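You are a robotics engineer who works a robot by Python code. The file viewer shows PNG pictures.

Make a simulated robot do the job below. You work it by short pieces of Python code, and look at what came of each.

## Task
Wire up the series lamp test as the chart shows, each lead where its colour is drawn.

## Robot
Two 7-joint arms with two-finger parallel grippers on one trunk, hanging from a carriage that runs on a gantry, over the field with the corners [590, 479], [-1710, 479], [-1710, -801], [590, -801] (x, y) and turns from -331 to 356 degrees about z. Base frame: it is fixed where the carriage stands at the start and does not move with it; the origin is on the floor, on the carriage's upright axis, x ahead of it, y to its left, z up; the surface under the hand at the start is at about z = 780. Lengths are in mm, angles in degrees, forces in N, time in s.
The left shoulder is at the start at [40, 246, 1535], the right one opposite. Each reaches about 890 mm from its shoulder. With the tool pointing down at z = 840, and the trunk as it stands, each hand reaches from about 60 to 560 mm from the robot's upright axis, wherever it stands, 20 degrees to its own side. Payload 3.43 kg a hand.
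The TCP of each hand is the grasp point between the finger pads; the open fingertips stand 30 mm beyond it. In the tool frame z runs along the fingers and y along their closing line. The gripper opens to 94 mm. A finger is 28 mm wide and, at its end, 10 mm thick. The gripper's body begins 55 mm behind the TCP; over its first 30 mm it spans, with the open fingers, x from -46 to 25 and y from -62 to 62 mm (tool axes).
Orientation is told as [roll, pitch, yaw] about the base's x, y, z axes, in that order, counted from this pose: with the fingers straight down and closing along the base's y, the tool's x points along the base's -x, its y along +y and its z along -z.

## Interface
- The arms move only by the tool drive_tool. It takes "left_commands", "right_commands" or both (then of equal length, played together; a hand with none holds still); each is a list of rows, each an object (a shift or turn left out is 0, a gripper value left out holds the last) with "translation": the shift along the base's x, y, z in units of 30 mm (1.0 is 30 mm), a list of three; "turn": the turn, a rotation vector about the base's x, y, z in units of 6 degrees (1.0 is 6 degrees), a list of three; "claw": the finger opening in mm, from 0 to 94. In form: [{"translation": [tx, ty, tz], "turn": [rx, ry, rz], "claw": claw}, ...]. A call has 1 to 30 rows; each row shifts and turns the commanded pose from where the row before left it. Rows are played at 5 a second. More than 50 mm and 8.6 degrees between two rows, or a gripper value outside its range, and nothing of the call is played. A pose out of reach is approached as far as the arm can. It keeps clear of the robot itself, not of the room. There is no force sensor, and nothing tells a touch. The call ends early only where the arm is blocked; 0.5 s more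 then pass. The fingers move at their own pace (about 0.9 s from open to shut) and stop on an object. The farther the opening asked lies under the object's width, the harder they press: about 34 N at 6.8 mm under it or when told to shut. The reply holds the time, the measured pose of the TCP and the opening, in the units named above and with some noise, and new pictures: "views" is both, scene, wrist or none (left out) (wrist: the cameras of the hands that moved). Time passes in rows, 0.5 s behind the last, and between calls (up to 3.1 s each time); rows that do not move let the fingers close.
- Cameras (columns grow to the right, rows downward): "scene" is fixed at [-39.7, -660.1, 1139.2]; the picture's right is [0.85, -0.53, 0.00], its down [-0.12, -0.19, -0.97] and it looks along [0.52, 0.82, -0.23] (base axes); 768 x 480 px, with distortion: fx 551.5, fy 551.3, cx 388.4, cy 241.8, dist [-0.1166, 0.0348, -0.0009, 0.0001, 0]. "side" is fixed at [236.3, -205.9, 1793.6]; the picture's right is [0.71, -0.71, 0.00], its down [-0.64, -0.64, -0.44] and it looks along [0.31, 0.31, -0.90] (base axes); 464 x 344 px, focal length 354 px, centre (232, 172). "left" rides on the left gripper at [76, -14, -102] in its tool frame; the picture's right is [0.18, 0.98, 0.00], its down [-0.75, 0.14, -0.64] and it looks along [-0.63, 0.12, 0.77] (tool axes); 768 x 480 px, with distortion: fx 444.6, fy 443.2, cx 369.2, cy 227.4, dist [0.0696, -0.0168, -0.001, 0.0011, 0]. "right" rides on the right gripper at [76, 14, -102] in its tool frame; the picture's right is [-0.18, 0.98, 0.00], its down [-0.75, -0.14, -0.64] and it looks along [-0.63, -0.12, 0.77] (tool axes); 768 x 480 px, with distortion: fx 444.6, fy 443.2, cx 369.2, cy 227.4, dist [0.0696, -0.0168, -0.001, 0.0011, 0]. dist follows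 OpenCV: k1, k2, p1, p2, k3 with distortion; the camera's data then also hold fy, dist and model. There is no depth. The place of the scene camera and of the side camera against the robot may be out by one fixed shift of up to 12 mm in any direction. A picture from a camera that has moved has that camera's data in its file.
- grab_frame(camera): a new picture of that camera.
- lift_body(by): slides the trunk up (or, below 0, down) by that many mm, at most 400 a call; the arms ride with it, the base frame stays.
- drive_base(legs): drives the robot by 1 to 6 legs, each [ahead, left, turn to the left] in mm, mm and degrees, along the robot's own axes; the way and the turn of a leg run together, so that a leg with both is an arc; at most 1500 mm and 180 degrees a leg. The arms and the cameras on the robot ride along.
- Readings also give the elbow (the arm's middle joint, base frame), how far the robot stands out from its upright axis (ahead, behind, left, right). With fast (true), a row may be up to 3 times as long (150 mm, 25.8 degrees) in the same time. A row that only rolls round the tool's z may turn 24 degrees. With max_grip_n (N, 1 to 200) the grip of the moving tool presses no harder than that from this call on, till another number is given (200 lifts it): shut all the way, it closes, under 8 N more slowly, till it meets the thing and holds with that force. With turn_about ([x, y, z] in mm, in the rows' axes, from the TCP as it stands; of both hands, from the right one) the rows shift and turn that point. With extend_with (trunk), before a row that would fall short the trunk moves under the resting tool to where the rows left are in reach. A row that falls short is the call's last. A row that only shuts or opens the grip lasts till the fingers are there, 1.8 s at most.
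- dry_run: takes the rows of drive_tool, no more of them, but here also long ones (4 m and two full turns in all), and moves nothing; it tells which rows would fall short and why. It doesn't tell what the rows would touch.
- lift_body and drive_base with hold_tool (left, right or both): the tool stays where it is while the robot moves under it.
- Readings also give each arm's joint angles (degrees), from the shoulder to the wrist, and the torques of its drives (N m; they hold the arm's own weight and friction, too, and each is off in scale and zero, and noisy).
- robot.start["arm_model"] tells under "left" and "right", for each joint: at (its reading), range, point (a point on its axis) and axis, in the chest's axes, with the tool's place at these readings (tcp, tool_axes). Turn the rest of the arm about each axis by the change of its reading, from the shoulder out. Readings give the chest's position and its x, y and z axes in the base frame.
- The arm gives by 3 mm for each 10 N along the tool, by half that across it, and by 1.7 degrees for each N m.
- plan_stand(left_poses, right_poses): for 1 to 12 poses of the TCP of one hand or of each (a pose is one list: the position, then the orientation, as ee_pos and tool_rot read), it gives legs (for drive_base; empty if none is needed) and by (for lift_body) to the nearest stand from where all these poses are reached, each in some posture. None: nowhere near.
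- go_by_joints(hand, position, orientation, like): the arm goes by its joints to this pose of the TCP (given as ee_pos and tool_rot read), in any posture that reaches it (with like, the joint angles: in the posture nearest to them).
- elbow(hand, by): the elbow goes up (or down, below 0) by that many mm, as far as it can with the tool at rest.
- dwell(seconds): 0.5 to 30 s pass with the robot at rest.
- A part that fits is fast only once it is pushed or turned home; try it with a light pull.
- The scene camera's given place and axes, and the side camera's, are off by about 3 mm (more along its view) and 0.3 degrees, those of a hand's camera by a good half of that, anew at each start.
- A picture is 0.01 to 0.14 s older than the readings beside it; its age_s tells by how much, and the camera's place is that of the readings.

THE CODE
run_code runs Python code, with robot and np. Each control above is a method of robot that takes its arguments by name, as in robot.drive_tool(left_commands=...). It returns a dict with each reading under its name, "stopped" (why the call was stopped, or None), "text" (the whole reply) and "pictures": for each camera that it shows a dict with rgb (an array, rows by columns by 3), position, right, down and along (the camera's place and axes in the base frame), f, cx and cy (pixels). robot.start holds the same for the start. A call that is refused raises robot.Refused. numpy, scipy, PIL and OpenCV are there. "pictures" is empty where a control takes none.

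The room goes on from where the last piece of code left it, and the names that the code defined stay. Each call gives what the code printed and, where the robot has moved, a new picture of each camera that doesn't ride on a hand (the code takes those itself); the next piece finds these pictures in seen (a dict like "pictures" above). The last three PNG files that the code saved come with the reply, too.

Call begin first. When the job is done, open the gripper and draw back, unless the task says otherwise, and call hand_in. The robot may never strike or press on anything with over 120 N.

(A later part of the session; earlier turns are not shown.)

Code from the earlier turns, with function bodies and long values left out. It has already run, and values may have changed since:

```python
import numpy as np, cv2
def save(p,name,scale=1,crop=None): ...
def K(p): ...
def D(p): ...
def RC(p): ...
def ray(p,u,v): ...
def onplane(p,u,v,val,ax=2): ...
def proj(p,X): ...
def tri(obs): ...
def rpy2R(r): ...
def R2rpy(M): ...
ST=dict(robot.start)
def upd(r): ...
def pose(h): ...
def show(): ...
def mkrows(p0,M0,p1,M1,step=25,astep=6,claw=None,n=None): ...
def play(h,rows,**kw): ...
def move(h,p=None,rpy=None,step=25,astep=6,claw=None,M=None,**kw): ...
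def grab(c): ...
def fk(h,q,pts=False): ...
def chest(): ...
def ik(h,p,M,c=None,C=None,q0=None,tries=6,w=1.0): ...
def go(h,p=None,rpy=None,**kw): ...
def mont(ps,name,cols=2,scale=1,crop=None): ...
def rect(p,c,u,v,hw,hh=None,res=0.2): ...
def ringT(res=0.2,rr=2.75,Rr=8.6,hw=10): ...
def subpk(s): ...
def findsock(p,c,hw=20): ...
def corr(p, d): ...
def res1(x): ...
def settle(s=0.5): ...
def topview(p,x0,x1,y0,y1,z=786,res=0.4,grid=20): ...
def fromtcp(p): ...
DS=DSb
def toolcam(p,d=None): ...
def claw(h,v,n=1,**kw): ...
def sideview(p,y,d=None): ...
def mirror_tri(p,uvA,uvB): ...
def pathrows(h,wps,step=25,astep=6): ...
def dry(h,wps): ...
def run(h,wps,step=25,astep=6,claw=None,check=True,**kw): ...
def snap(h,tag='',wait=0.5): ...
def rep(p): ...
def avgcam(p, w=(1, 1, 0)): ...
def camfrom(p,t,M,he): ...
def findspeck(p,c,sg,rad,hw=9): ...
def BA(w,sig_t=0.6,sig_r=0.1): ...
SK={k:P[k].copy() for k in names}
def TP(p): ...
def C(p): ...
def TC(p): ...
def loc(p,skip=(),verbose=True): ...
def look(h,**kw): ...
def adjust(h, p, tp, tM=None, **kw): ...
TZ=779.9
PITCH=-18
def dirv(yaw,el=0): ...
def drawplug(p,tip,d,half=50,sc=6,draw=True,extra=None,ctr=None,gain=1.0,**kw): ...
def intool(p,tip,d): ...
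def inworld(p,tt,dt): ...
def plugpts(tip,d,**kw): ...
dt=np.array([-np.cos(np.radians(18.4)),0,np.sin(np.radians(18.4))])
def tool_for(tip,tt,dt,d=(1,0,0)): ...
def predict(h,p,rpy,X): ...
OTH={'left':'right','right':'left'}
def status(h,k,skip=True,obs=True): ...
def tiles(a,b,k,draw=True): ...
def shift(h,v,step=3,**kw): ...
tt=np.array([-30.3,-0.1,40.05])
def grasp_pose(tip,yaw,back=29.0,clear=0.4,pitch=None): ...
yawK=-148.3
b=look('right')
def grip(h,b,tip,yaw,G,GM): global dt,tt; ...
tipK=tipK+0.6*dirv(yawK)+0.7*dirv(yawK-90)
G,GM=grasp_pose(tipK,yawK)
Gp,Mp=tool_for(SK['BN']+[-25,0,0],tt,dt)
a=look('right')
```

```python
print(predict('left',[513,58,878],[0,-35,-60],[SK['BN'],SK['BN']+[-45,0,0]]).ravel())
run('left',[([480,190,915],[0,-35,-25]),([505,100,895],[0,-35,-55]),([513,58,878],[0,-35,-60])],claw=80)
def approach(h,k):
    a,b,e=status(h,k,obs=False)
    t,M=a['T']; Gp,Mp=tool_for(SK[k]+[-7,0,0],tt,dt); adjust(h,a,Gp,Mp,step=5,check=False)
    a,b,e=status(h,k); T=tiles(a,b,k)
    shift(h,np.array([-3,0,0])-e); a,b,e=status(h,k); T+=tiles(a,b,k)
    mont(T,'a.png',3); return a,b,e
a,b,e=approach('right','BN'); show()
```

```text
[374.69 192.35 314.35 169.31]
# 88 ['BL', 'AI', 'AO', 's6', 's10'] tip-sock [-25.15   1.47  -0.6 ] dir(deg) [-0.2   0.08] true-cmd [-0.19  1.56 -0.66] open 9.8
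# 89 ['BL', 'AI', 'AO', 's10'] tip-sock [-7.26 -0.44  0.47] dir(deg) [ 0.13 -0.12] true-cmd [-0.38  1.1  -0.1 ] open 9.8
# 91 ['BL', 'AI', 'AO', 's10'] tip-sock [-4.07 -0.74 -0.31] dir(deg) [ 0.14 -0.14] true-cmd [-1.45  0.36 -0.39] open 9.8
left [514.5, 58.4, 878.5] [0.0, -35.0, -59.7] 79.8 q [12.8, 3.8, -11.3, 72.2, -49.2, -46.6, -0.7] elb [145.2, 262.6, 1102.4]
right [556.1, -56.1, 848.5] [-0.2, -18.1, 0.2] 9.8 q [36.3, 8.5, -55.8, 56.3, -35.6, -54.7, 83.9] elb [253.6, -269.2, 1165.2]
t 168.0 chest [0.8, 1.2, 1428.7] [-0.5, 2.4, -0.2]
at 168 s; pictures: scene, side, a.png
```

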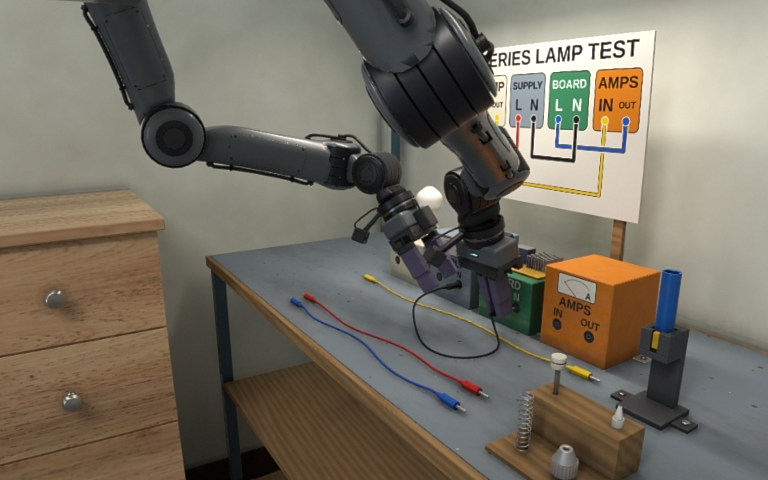

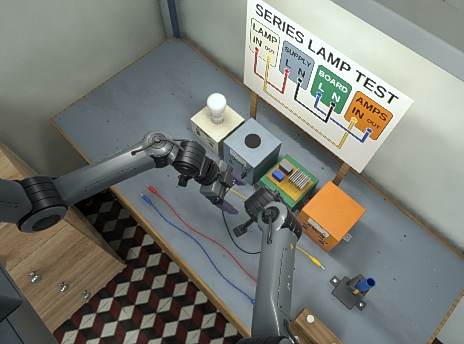

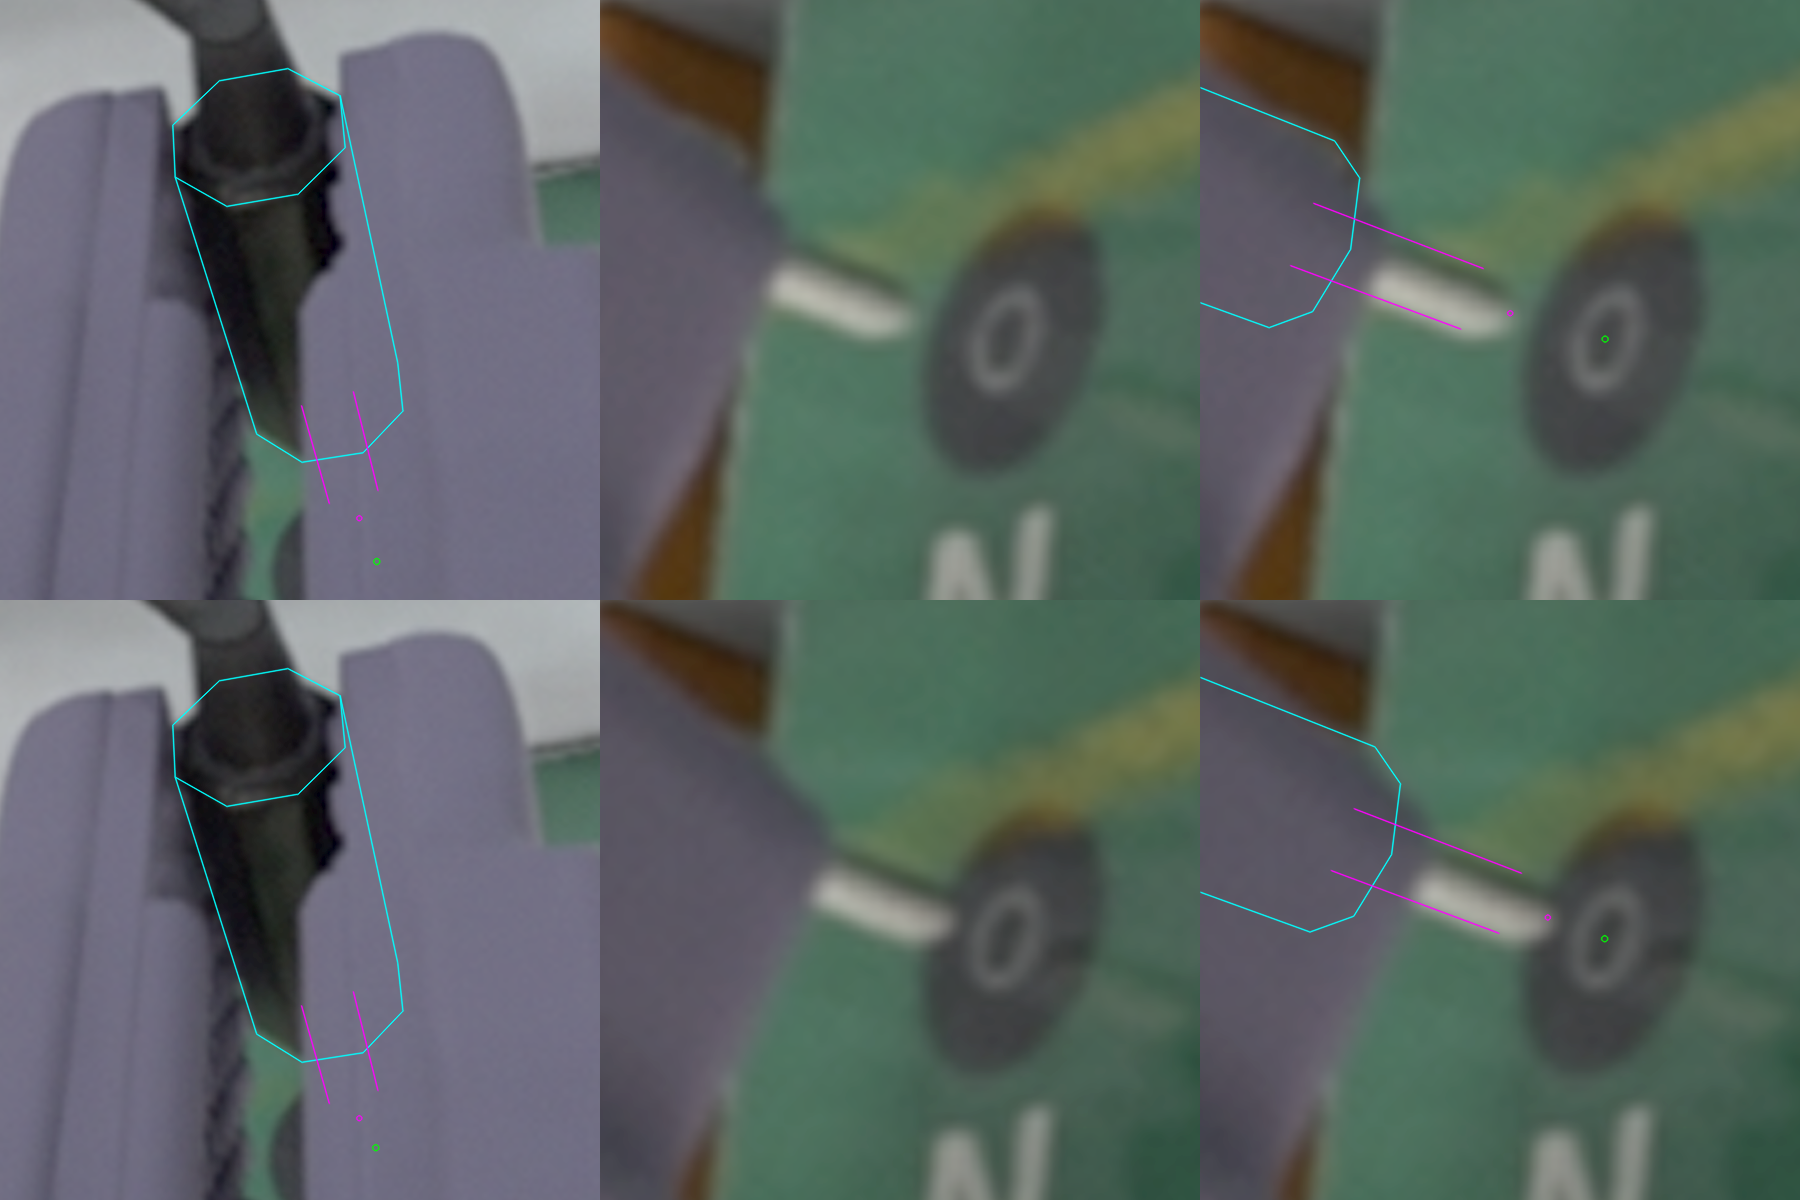

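```python
def lag(a): return (a['T'][0]-a['cmd'][0])[0]
def feed(h,k,a,e,obs=True):
    T=[]
    for i in range(4):
        if np.abs(e[1:]).max()<0.35 and e[0]>-2.5: break
        shift(h,np.r_[max(-1.5-e[0],0),-e[1:]]); a,b,e=status(h,k,obs=False)
    l0=lag(a)
    shift(h,[5.5,-e[1]*.7,-e[2]*.7],step=2); a,b,e=status(h,k,obs=obs); T+=tiles(a,b,k)
    if e[0]<1.5: print('did not enter'); mont(T,'a.png',3); return a,e,l0
    shift(h,[10-e[0],-e[1]*.5,-e[2]*.5],step=2); a,b,e=status(h,k,obs=False)
    prev=e[0]
    for i in range(12):
        shift(h,[2 if e[0]<11.5 else 1.5,0,0],step=1); a,b,e=status(h,k,obs=False); print('   J6',ST[h+'_joint torques'][5],'lag',round(l0-lag(a),1))
        if e[0]>15.3 and e[0]-prev<0.35: break
        if l0-lag(a)>8: print('lag limit'); break
        prev=e[0]
    a,b,e=status(h,k,obs=obs); T+=tiles(a,b,k); mont(T,'a.png',3); return a,e,l0
a,e,l0=feed('right','BN',a,e)
```

```text
# 93 ['BL', 'AI', 'AO', 's10'] tip-sock [-1.38 -0.07 -0.3 ] dir(deg) [ 0.16 -0.11] true-cmd [-1.35  0.26 -0.72] open 9.8
# 94 ['BL', 'AI', 'AO', 's10'] tip-sock [ 3.63  0.13 -0.51] dir(deg) [ 0.2  -0.12] true-cmd [-1.83  0.36 -1.13] open 9.8
# 96 ['BL', 'AI', 'AO', 's10'] tip-sock [10.2   0.13 -0.15] dir(deg) [ 0.22 -0.22] true-cmd [-1.57  0.46 -0.95] open 9.8
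# 97 ['BL', 'AI', 'AO', 's10'] tip-sock [10.82  0.13 -0.17] dir(deg) [ 0.12 -0.26] true-cmd [-2.94  0.58 -0.94] open 9.8
   J6 0.47 lag 1.6
# 98 ['BL', 'AI', 's10'] tip-sock [11.85  0.13 -0.17] dir(deg) [ 0.14 -0.54] true-cmd [-3.77  0.58 -0.74] open 9.8
   J6 0.5 lag 2.4
# 99 ['BL', 'AI', 's10'] tip-sock [12.42  0.11 -0.17] dir(deg) [ 0.19 -0.58] true-cmd [-4.68  0.5  -0.7 ] open 9.8
   J6 0.54 lag 3.3
# 100 ['BL', 'AI', 's10'] tip-sock [12.98  0.11 -0.22] dir(deg) [ 0.23 -0.47] true-cmd [-5.67  0.46 -0.84] open 9.8
   J6 0.59 lag 4.3
# 101 ['BL', 'AI', 's10'] tip-sock [16.61  0.14 -0.28] dir(deg) [ 0.15 -0.41] true-cmd [-3.58  0.57 -0.94] open 9.8
   J6 0.43 lag 2.2
# 102 ['BL', 'AI', 's10'] tip-sock [16.88  0.11 -0.25] dir(deg) [ 0.21 -0.59] true-cmd [-4.72  0.49 -0.78] open 9.8
   J6 0.45 lag 3.4
# 103 ['BL', 'AI', 's10'] tip-sock [16.88  0.11 -0.25] dir(deg) [ 0.21 -0.59] true-cmd [-4.72  0.49 -0.78] open 9.8
at 179 s; pictures: scene, side, a.png
```

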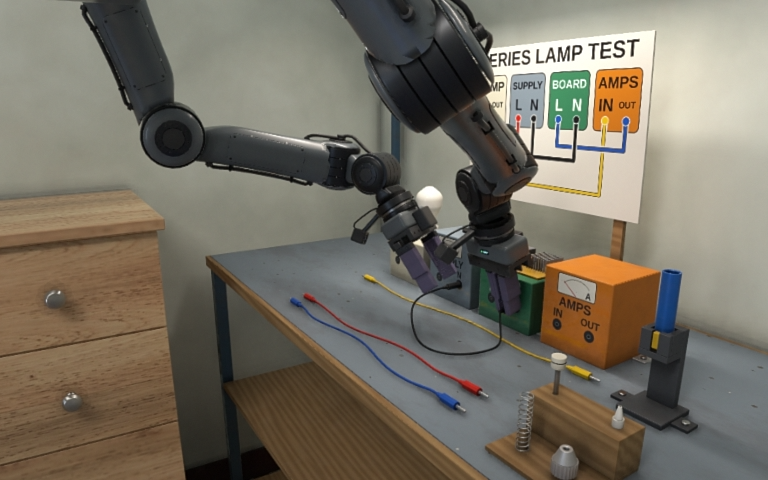

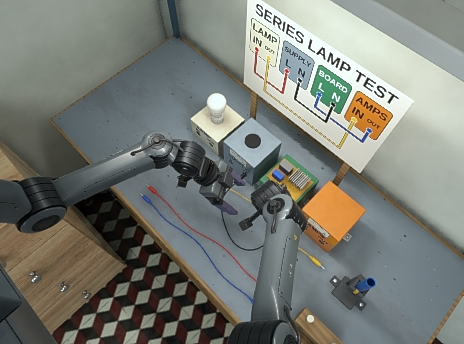

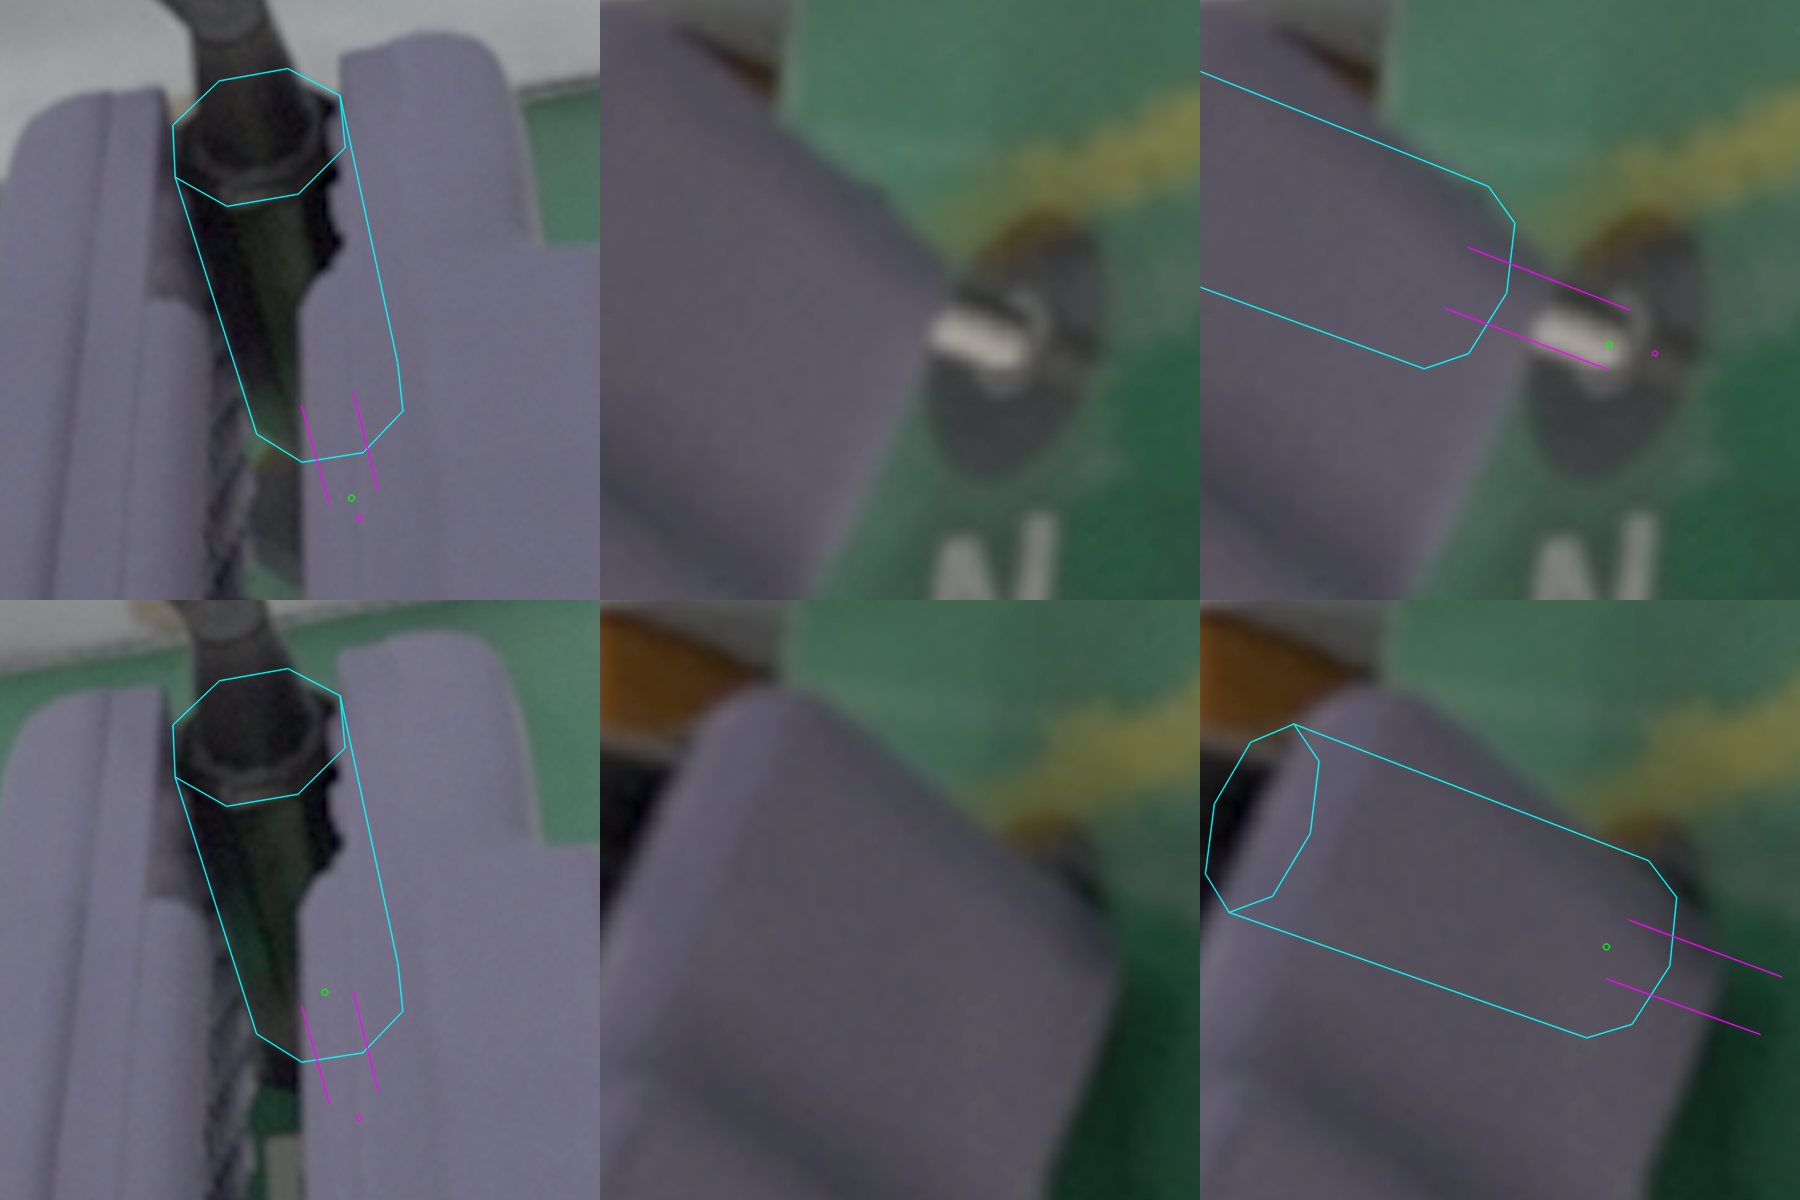

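```python
def release(h,k,a,l0,extra=True,obs=True):
    if extra:
        shift(h,[1.5,0,0],step=1); a,b,e=status(h,k,obs=False)
    x0=inworld(a,tt,dt)[0][0]
    shift(h,[lag(a)-l0-2.7,0,0],step=1.5); a,b,e=status(h,k,obs=False)
    print('moved under pull',inworld(a,tt,dt)[0][0]-x0,'pull lag',lag(a)-l0)
    shift(h,[lag(a)-l0+0.5,0,0],step=1.5); a,b,e=status(h,k,obs=False)
    claw(h,26,2); shift(h,[-12,0,36],step=8,claw=26)
    a=look(h); b=look(OTH[h]) if obs else a
    mont([drawplug(C(x),SK[k]+[16,0,0],[1,0,0],half=60,sc=5,gain=1.5,draw=j) for j in(0,1) for x in(a,b)],'a.png',2)
    return a,b
a,b=release('right','BN',a,l0)
run('left',[([490,130,905],[0,-25,-30])]); b=look('left')
mont([rect(C(p),SK[k]+[-20,0,0],[1,0,0],[0,1,0],28,14,0.07) for p,k in((DS[78],'SN'),(a,'BN'),(DS[79],'SN'),(DS[-2],'BN'))],'b.png',2)
```

```text
# 105 ['BL', 'AI', 's10'] tip-sock [16.91  0.13 -0.32] dir(deg) [ 0.3  -0.64] true-cmd [-6.16  0.44 -0.81] open 9.8
# 106 ['BL', 'AI', 's10'] tip-sock [16.95  0.11 -0.24] dir(deg) [ 0.03 -0.06] true-cmd [ 1.11  0.6  -1.15] open 9.8
moved under pull 0.04042904801303848 pull lag 2.4536962601669075
# 107 ['BL', 'AI', 's10'] tip-sock [16.96  0.11 -0.29] dir(deg) [ 0.08 -0.36] true-cmd [-1.7   0.6  -0.99] open 9.8
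# 108 right marks ['BL', 'AI', 'AO', 's10'] corr [-0.15 -0.18  0.6 ] true [567.06 -55.41 885.7 ] [  0.11 -18.15   0.05] true-cmd [ 0.31  0.82 -1.11] open 25.7
# 109 left marks ['BL', 'AI', 'AO', 's7'] corr [ 0.61 -0.17 -0.15] true [514.19  58.65 878.11] [  0.   -34.97 -59.72] true-cmd [1.19 0.65 0.11] open 79.8
# 110 left marks ['LO', 'BL', 'AO', 's5'] corr [ 0.44 -0.09 -0.27] true [492.3  129.86 906.01] [ -0.1  -24.89 -29.87] true-cmd [ 2.3  -0.14  1.01] open 79.8
at 189 s; pictures: scene, side, a.png, b.png
```

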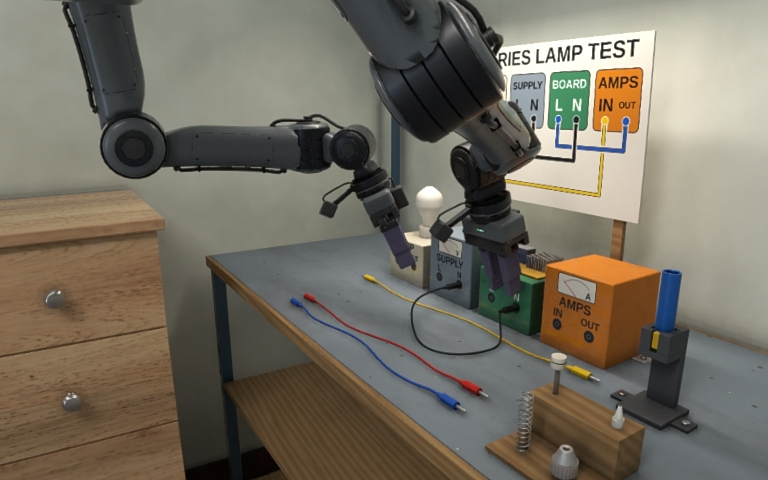

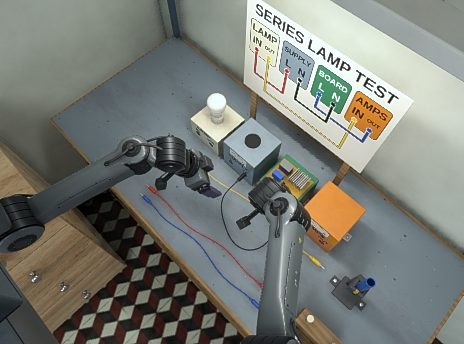

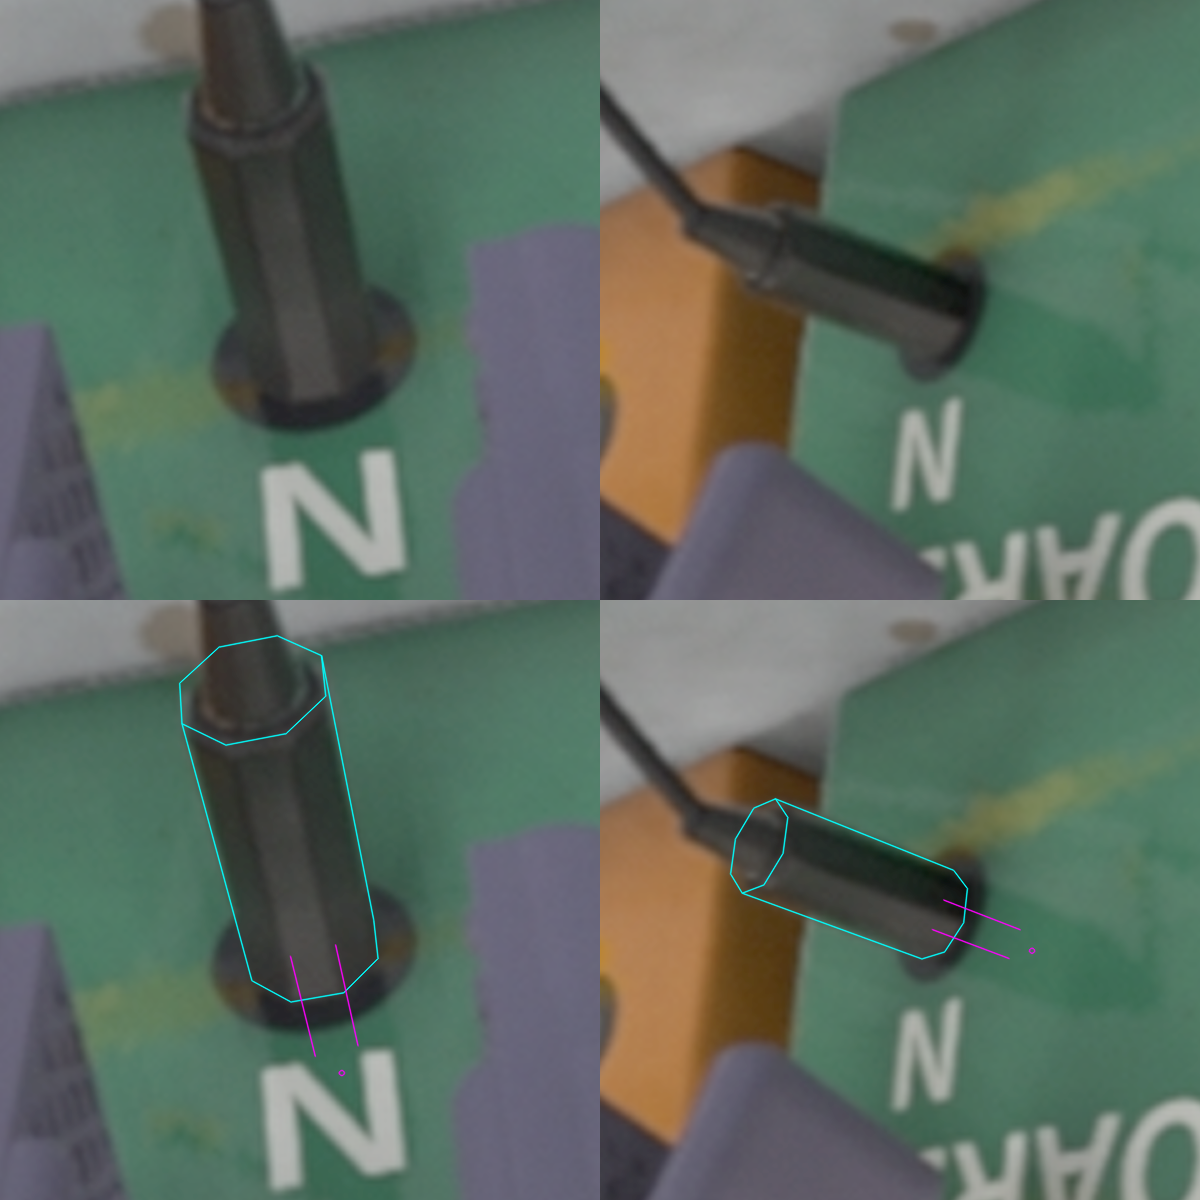

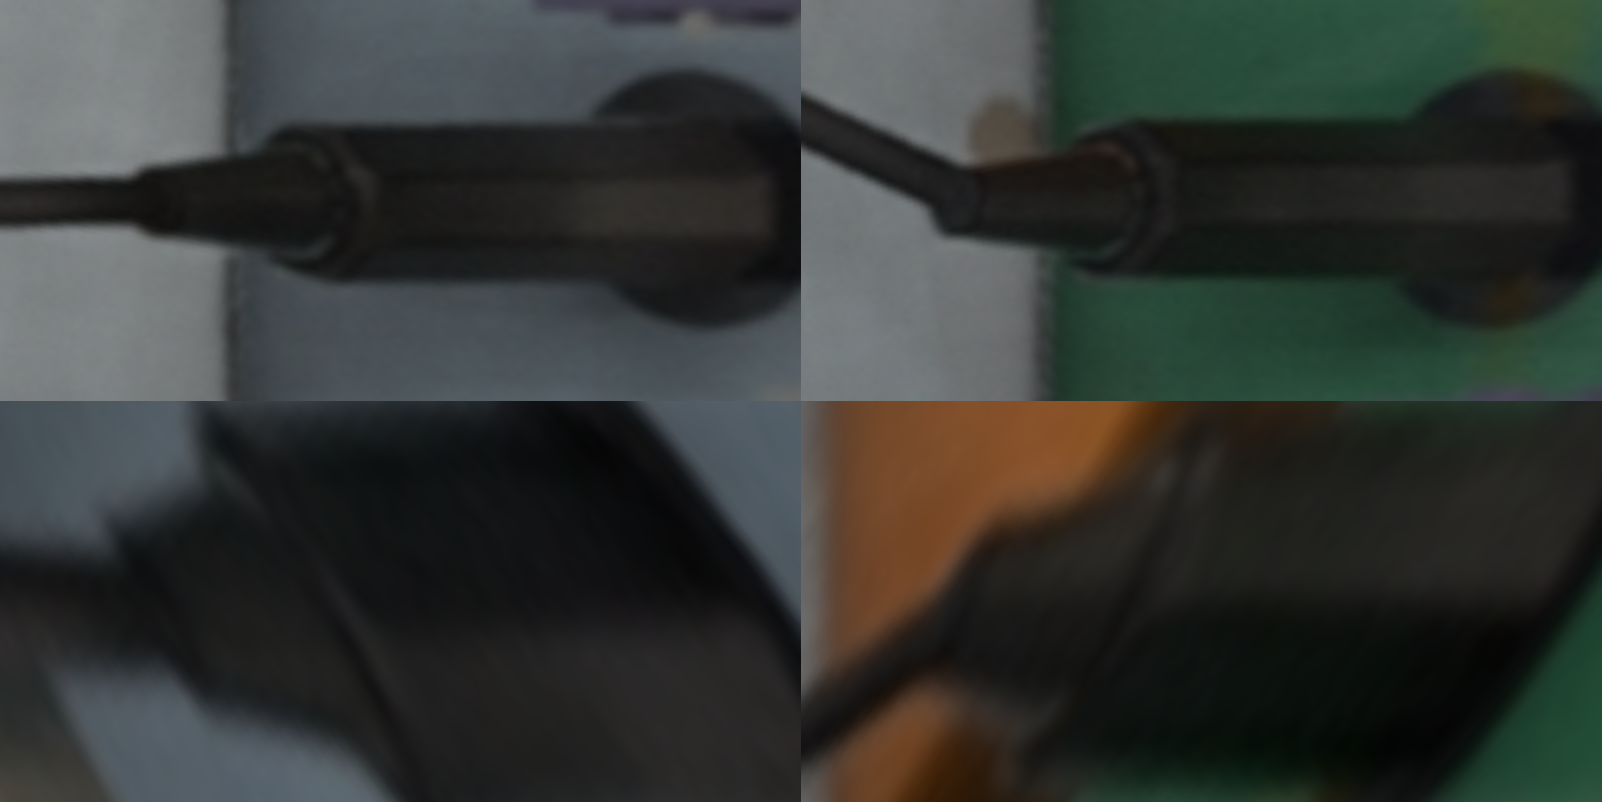

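```python
run('left',[([450,270,930],[0,-20,0])])
run('right',[([520,-70,910],None),([470,-150,910],[0,-12,0])],claw=80)
a=look('right')
save(topview(C(a),440,610,-290,-40,z=782,res=0.2,grid=20),'a.png')
```

```text
# 111 right marks ['BL', 'AI', 'AO', 's6', 's9', 's10'] corr [ 0.31  0.22 -0.24] true [ 469.49 -150.21  908.81] [ -0.08 -12.26  -0.1 ] true-cmd [-0.51 -0.21 -1.19] open 80.3
at 193 s; pictures: scene, side, a.png
```

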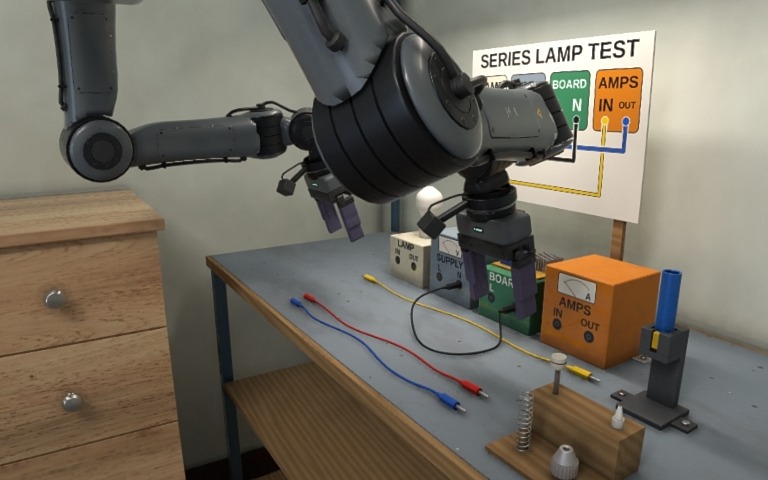

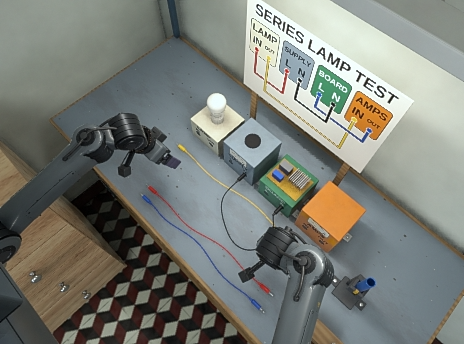

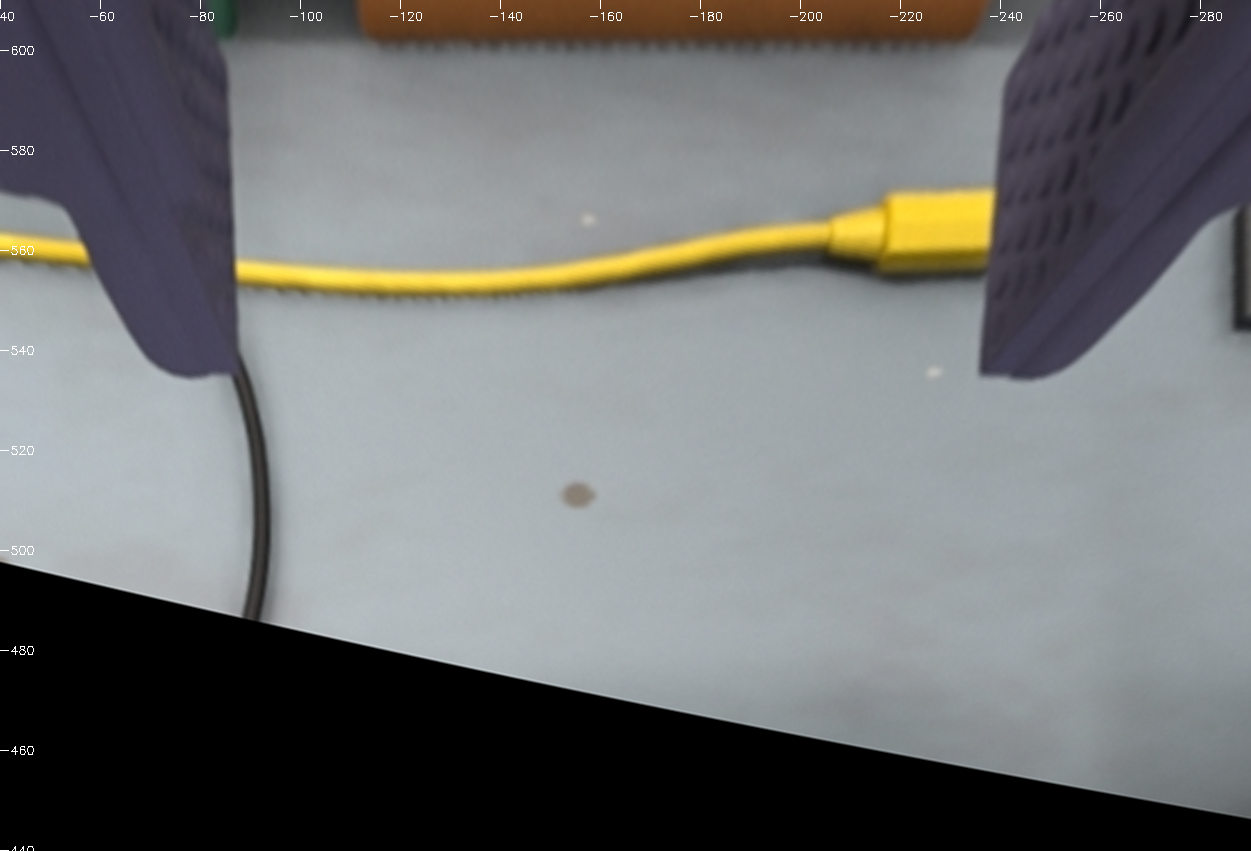

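```python
M=rpy2R([0,-22,0]); G=np.array([567.5,-191,TZ+0.7])-M@[14,0,30]; print(G)
claw('right',0,1)
run('right',[(G+[-8,0,45],M)],step=15); a=look('right')
adjust('right',a,G+[0,0,14],M,step=8); a=look('right')
adjust('right',a,G,M,step=5); b=look('right')
shift('right',[-58,0,0.3],step=6); c=look('right')
shift('right',[8,0,4],step=4); shift('right',[0,0,40],step=10)
run('right',[([460,-170,900],[0,-12,-30])],claw=80); d=look('right')
mont([a,b,c,d],'a.png',2,1,(0,0,768,300))
save(topview(C(d),470,610,-280,-120,z=785.5,res=0.15,grid=10),'b.png')
```

```text
[ 569.24 -191.    813.66]
# 112 right marks ['AI', 's10'] corr [-0.29  0.01  0.24] true [ 562.26 -190.06  858.13] [  0.06 -22.07  -0.24] true-cmd [ 1.02  0.94 -0.53] open 0.3
# 113 right marks ['AI'] corr [-0.04 -0.01 -0.08] true [ 568.19 -191.99  827.12] [  0.02 -22.1    0.2 ] true-cmd [-0.03 -0.05 -1.07] open 0.3
# 114 right marks ['s9'] corr [-0.41 -0.75  0.06] true [ 569.53 -190.78  813.45] [ -0.03 -22.07   0.24] true-cmd [ 0.26  0.17 -1.29] open 0.3
# 115 right marks ['s9', 's10'] corr [ 0.06 -0.12  0.13] true [ 511.08 -190.19  814.47] [ -0.03 -22.05   0.18] true-cmd [-0.2   0.76 -0.57] open 0.3
# 116 right marks ['AO', 's7', 's9'] corr [ 0.34 -0.2  -0.24] true [ 459.96 -169.08  898.92] [  0.16 -12.03 -30.39] true-cmd [-0.04  0.92 -1.08] open 79.8
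at 207 s; pictures: scene, side, a.png, b.png
```

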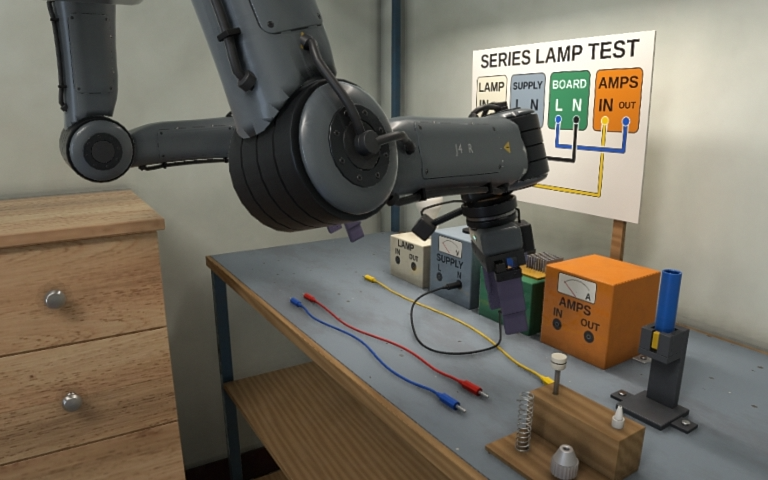

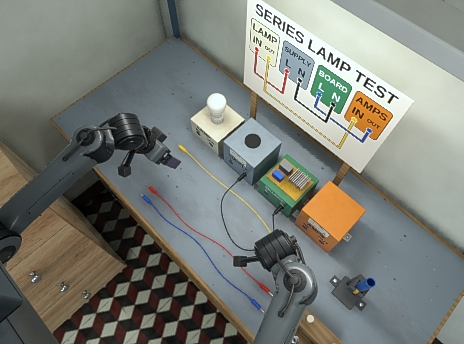

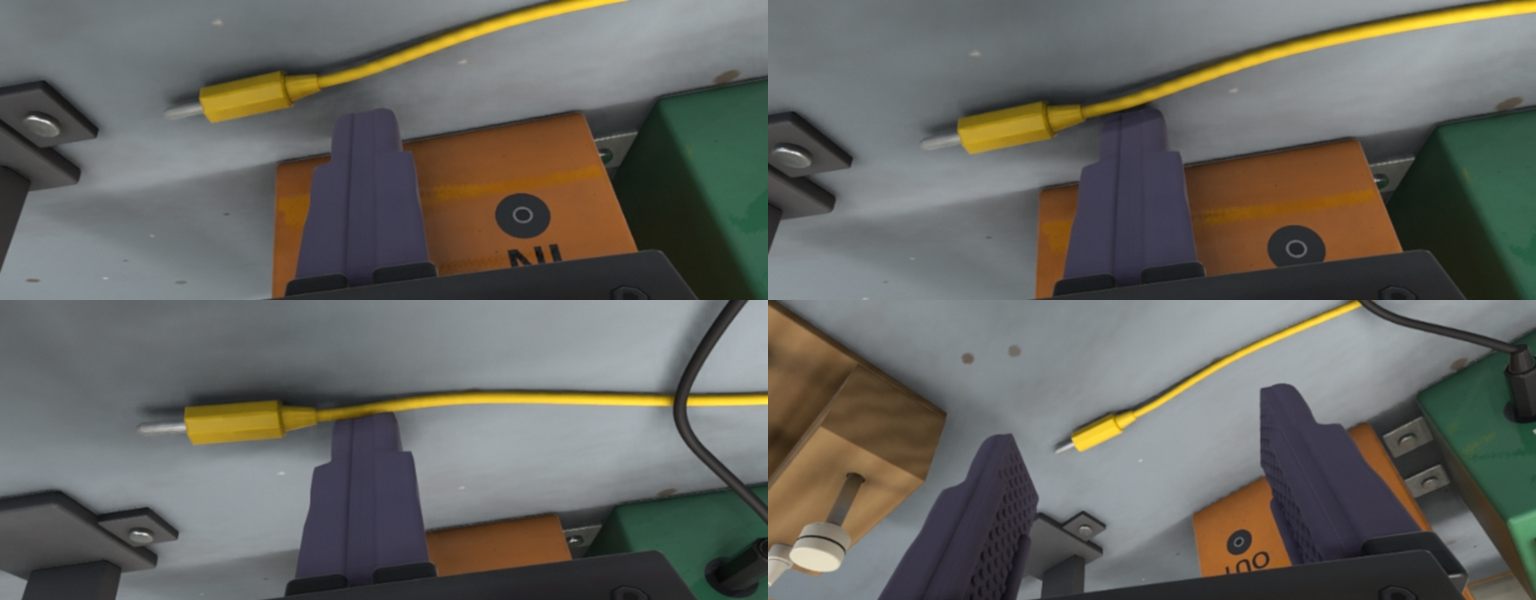

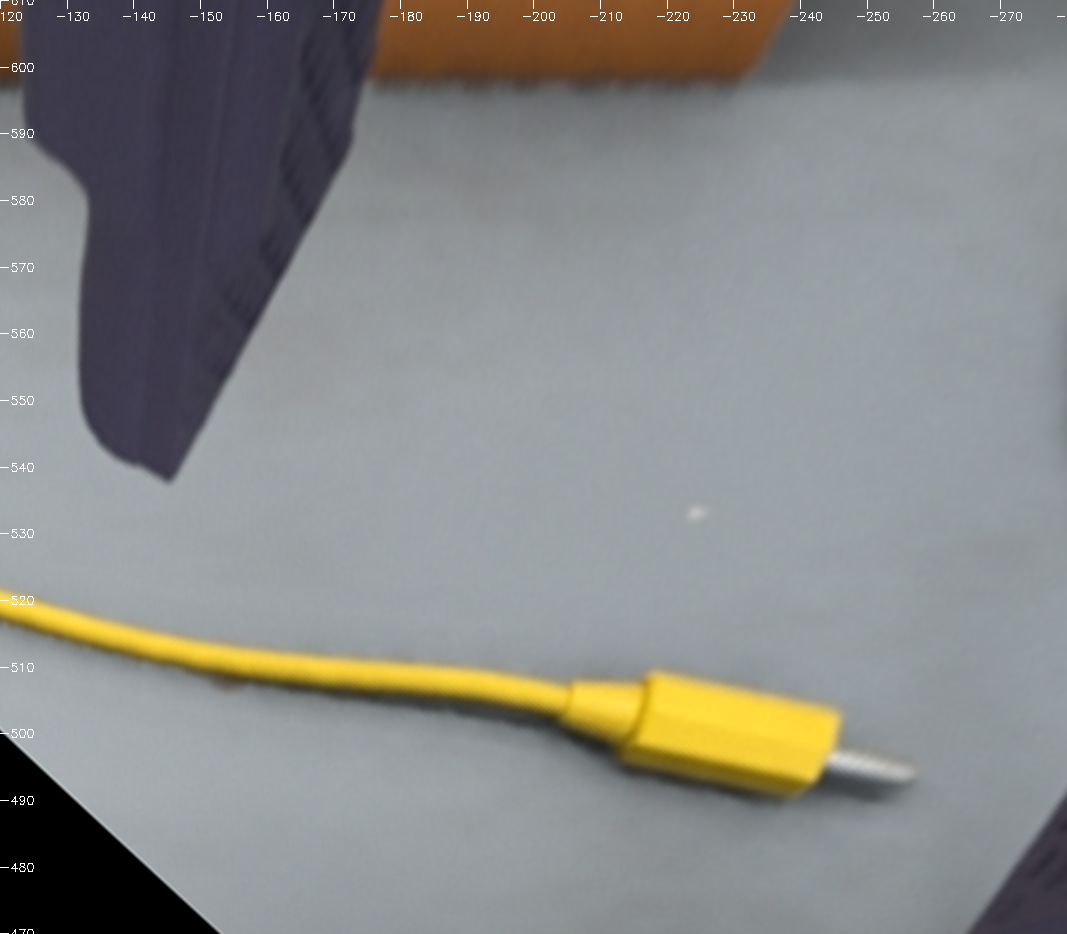

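```python
tipY=np.array([493.9,-257.8,785.5]); yawY=-101.8
def hover(h,tip,yaw,via=(),op=28,prev=None,pitch=None):
    G,GM=grasp_pose(tip,yaw,pitch=pitch)
    run(h,list(via)+[(G+[0,0,70],GM)],claw=op); run(h,[(G+[0,0,35],GM)],step=12); a=look(h)
    adjust(h,a,G+[0,0,12],GM,step=8); b=look(h)
    mont([drawplug(C(x),tip,dirv(yaw),half=65,sc=5,gain=1.3) for x in([prev] if prev else [])+[a,b]],'a.png',3 if prev else 2)
    save(b,'b.png',1,(0,0,768,300)); return a,b
a,b=hover('right',tipY,yawY,prev=d)
```

```text
# 117 right marks ['s7', 's9', 's11'] corr [-0.31  0.13 -0.28] true [ 503.43 -216.71  846.85] [  -0.1   -17.83 -101.86] true-cmd [ 1.15  1.   -1.31] open 28.1
# 118 right marks ['s11'] corr [-0.5  -0.09  0.54] true [ 500.19 -218.58  824.42] [   0.27  -18.12 -102.01] true-cmd [-0.94  0.13 -2.05] open 28.1
at 213 s; pictures: scene, side, a.png, b.png
```

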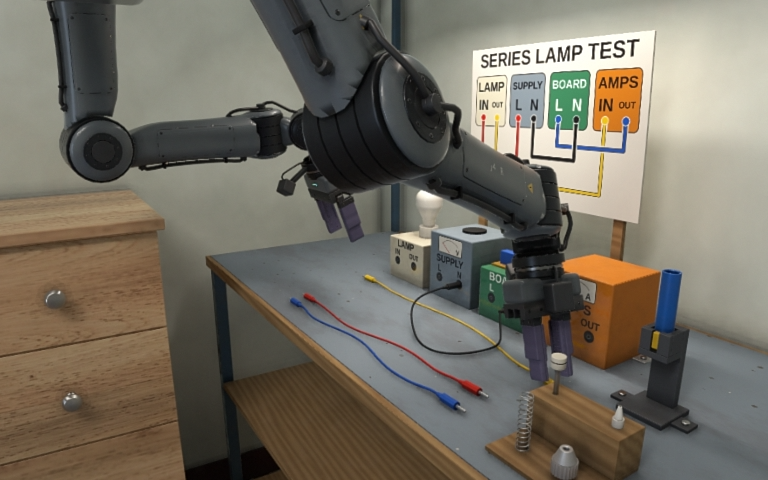

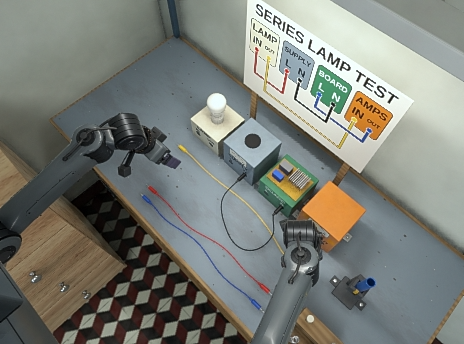

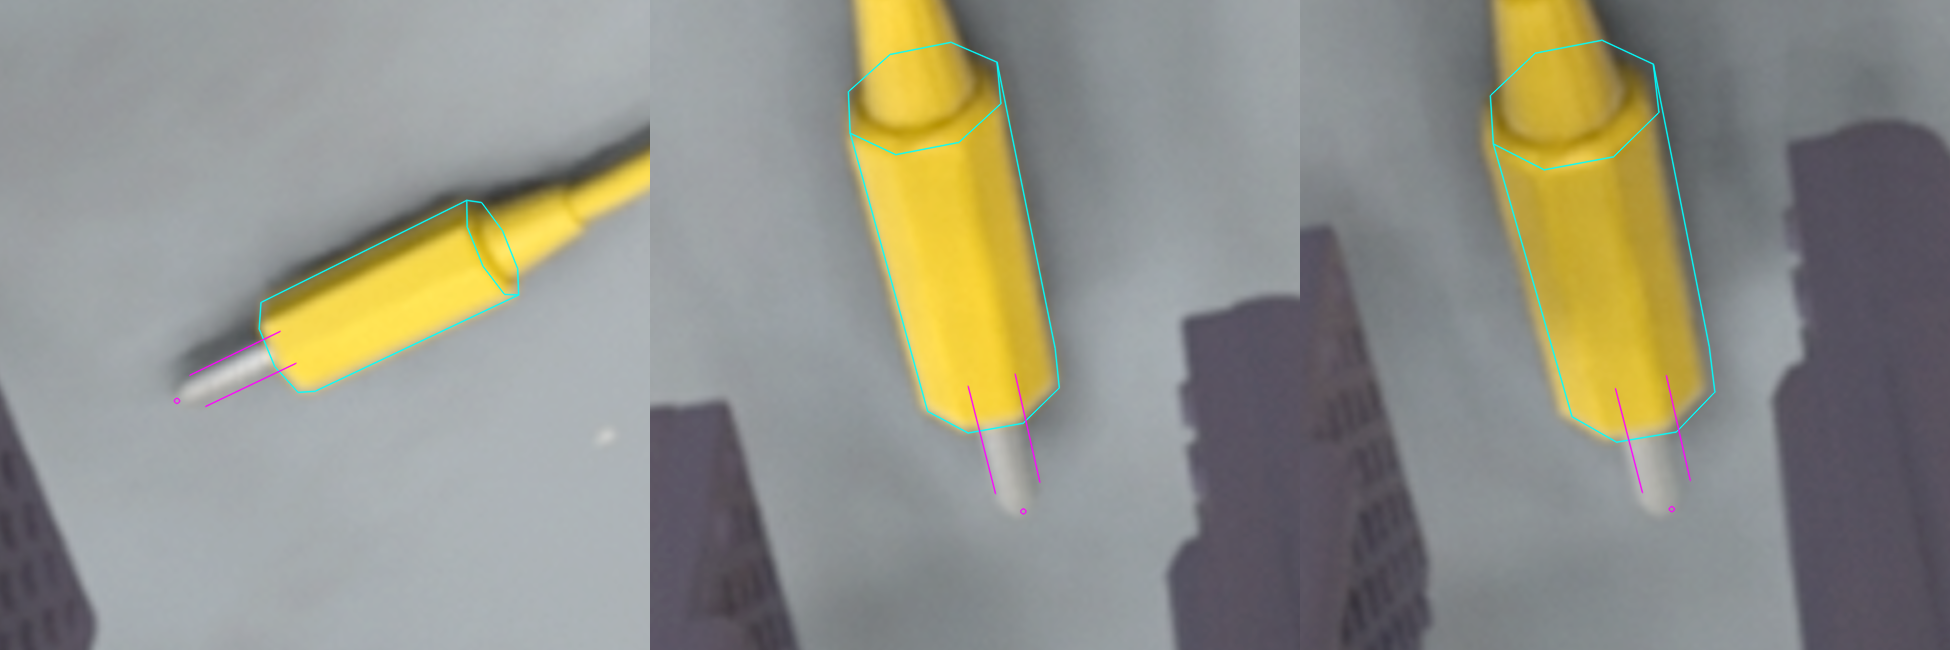

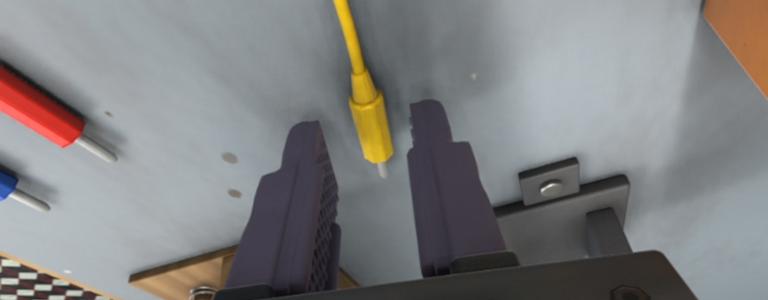

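```python
tipY=tipY+0.4*dirv(yawY-90); G,GM=grasp_pose(tipY,yawY)
f=grip('right',b,tipY,yawY,G,GM)
assert 9<ST['right_opening']<11.5
Gp,Mp=tool_for(SK['AI']+[-25,0,0],tt,dt); print(Gp,R2rpy(Mp))
run('right',[([505,-205,848],[0,PITCH,-80]),([520,-170,850],[0,PITCH,-25]),([525,-146,850],[0,PITCH,0]),(Gp,Mp)],step=10,astep=4)
a=look('right'); save(a,'b.png',1,(0,0,768,300))
run('left',[([480,150,915],[0,-35,-25]),([505,20,895],[0,-35,-55]),([513,-30,880],[0,-35,-60])],claw=80)
a,b,e=approach('right','AI'); show()
```

```text
# 119 right marks ['s11'] corr [ 0.23  0.02 -0.26] true [ 503.73 -217.02  813.98] [  -0.24  -17.94 -101.94] true-cmd [ 0.91  0.74 -1.23] open 28.1
# 120 right marks ['s11'] corr [-0.19 -0.2   0.34] true [ 503.88 -217.12  813.17] [  -0.25  -17.96 -101.92] true-cmd [ 1.06  0.64 -1.22] open 28.1
# 121 right marks ['s7', 's11'] corr [-0.46 -0.28  0.09] true [ 503.61 -217.2   813.06] [  -0.26  -17.93 -101.9 ] true-cmd [ 0.79  0.56 -1.33] open 9.8
# 122 right marks ['s7', 's11'] corr [0.11 0.1  0.1 ] true [ 503.38 -217.02  837.26] [  -0.26  -17.89 -101.95] true-cmd [ 0.56  0.74 -2.13] open 9.8
tt [-31.29  -1.59  39.23] [-0.95  0.    0.31]
[ 534.73 -143.81  849.53] [  0.   -17.96   0.  ]
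# 123 right marks ['s9'] corr [-0.1  -0.51  0.28] true [ 534.73 -143.1   847.73] [ -0.07 -18.15  -0.37] true-cmd [ 0.   0.7 -1.8] open 9.8
# 124 ['s9'] tip-sock [-24.32   0.54  -2.57] dir(deg) [-0.46  0.21] true-cmd [ 0.58  0.89 -2.72] open 9.8
# 125 ['AO', 's9', 's10'] tip-sock [-6.08  0.43 -0.81] dir(deg) [ 0.22 -0.23] true-cmd [ 1.61  1.03 -3.36] open 9.8
# 127 ['AO', 's9', 's10'] tip-sock [-2.98 -0.36  1.23] dir(deg) [ 0.14 -0.31] true-cmd [ 1.67  0.75 -2.08] open 9.8
left [515.5, -31.3, 879.7] [-0.1, -34.9, -59.7] 79.8 q [16.7, -0.5, -23.4, 67.6, -38.5, -45.8, 1.1] elb [166.8, 227.6, 1112.9]
right [557.3, -143.2, 851.4] [0.2, -17.6, 0.2] 9.8 q [37.3, 20.0, -57.7, 62.5, -43.0, -47.7, 90.3] elb [250.9, -337.9, 1178.4]
t 231.5 chest [-0.9, 0.8, 1428.5] [-0.5, 2.4, -0.2]
at 232 s; pictures: scene, side, g.png, b.png, a.png
```

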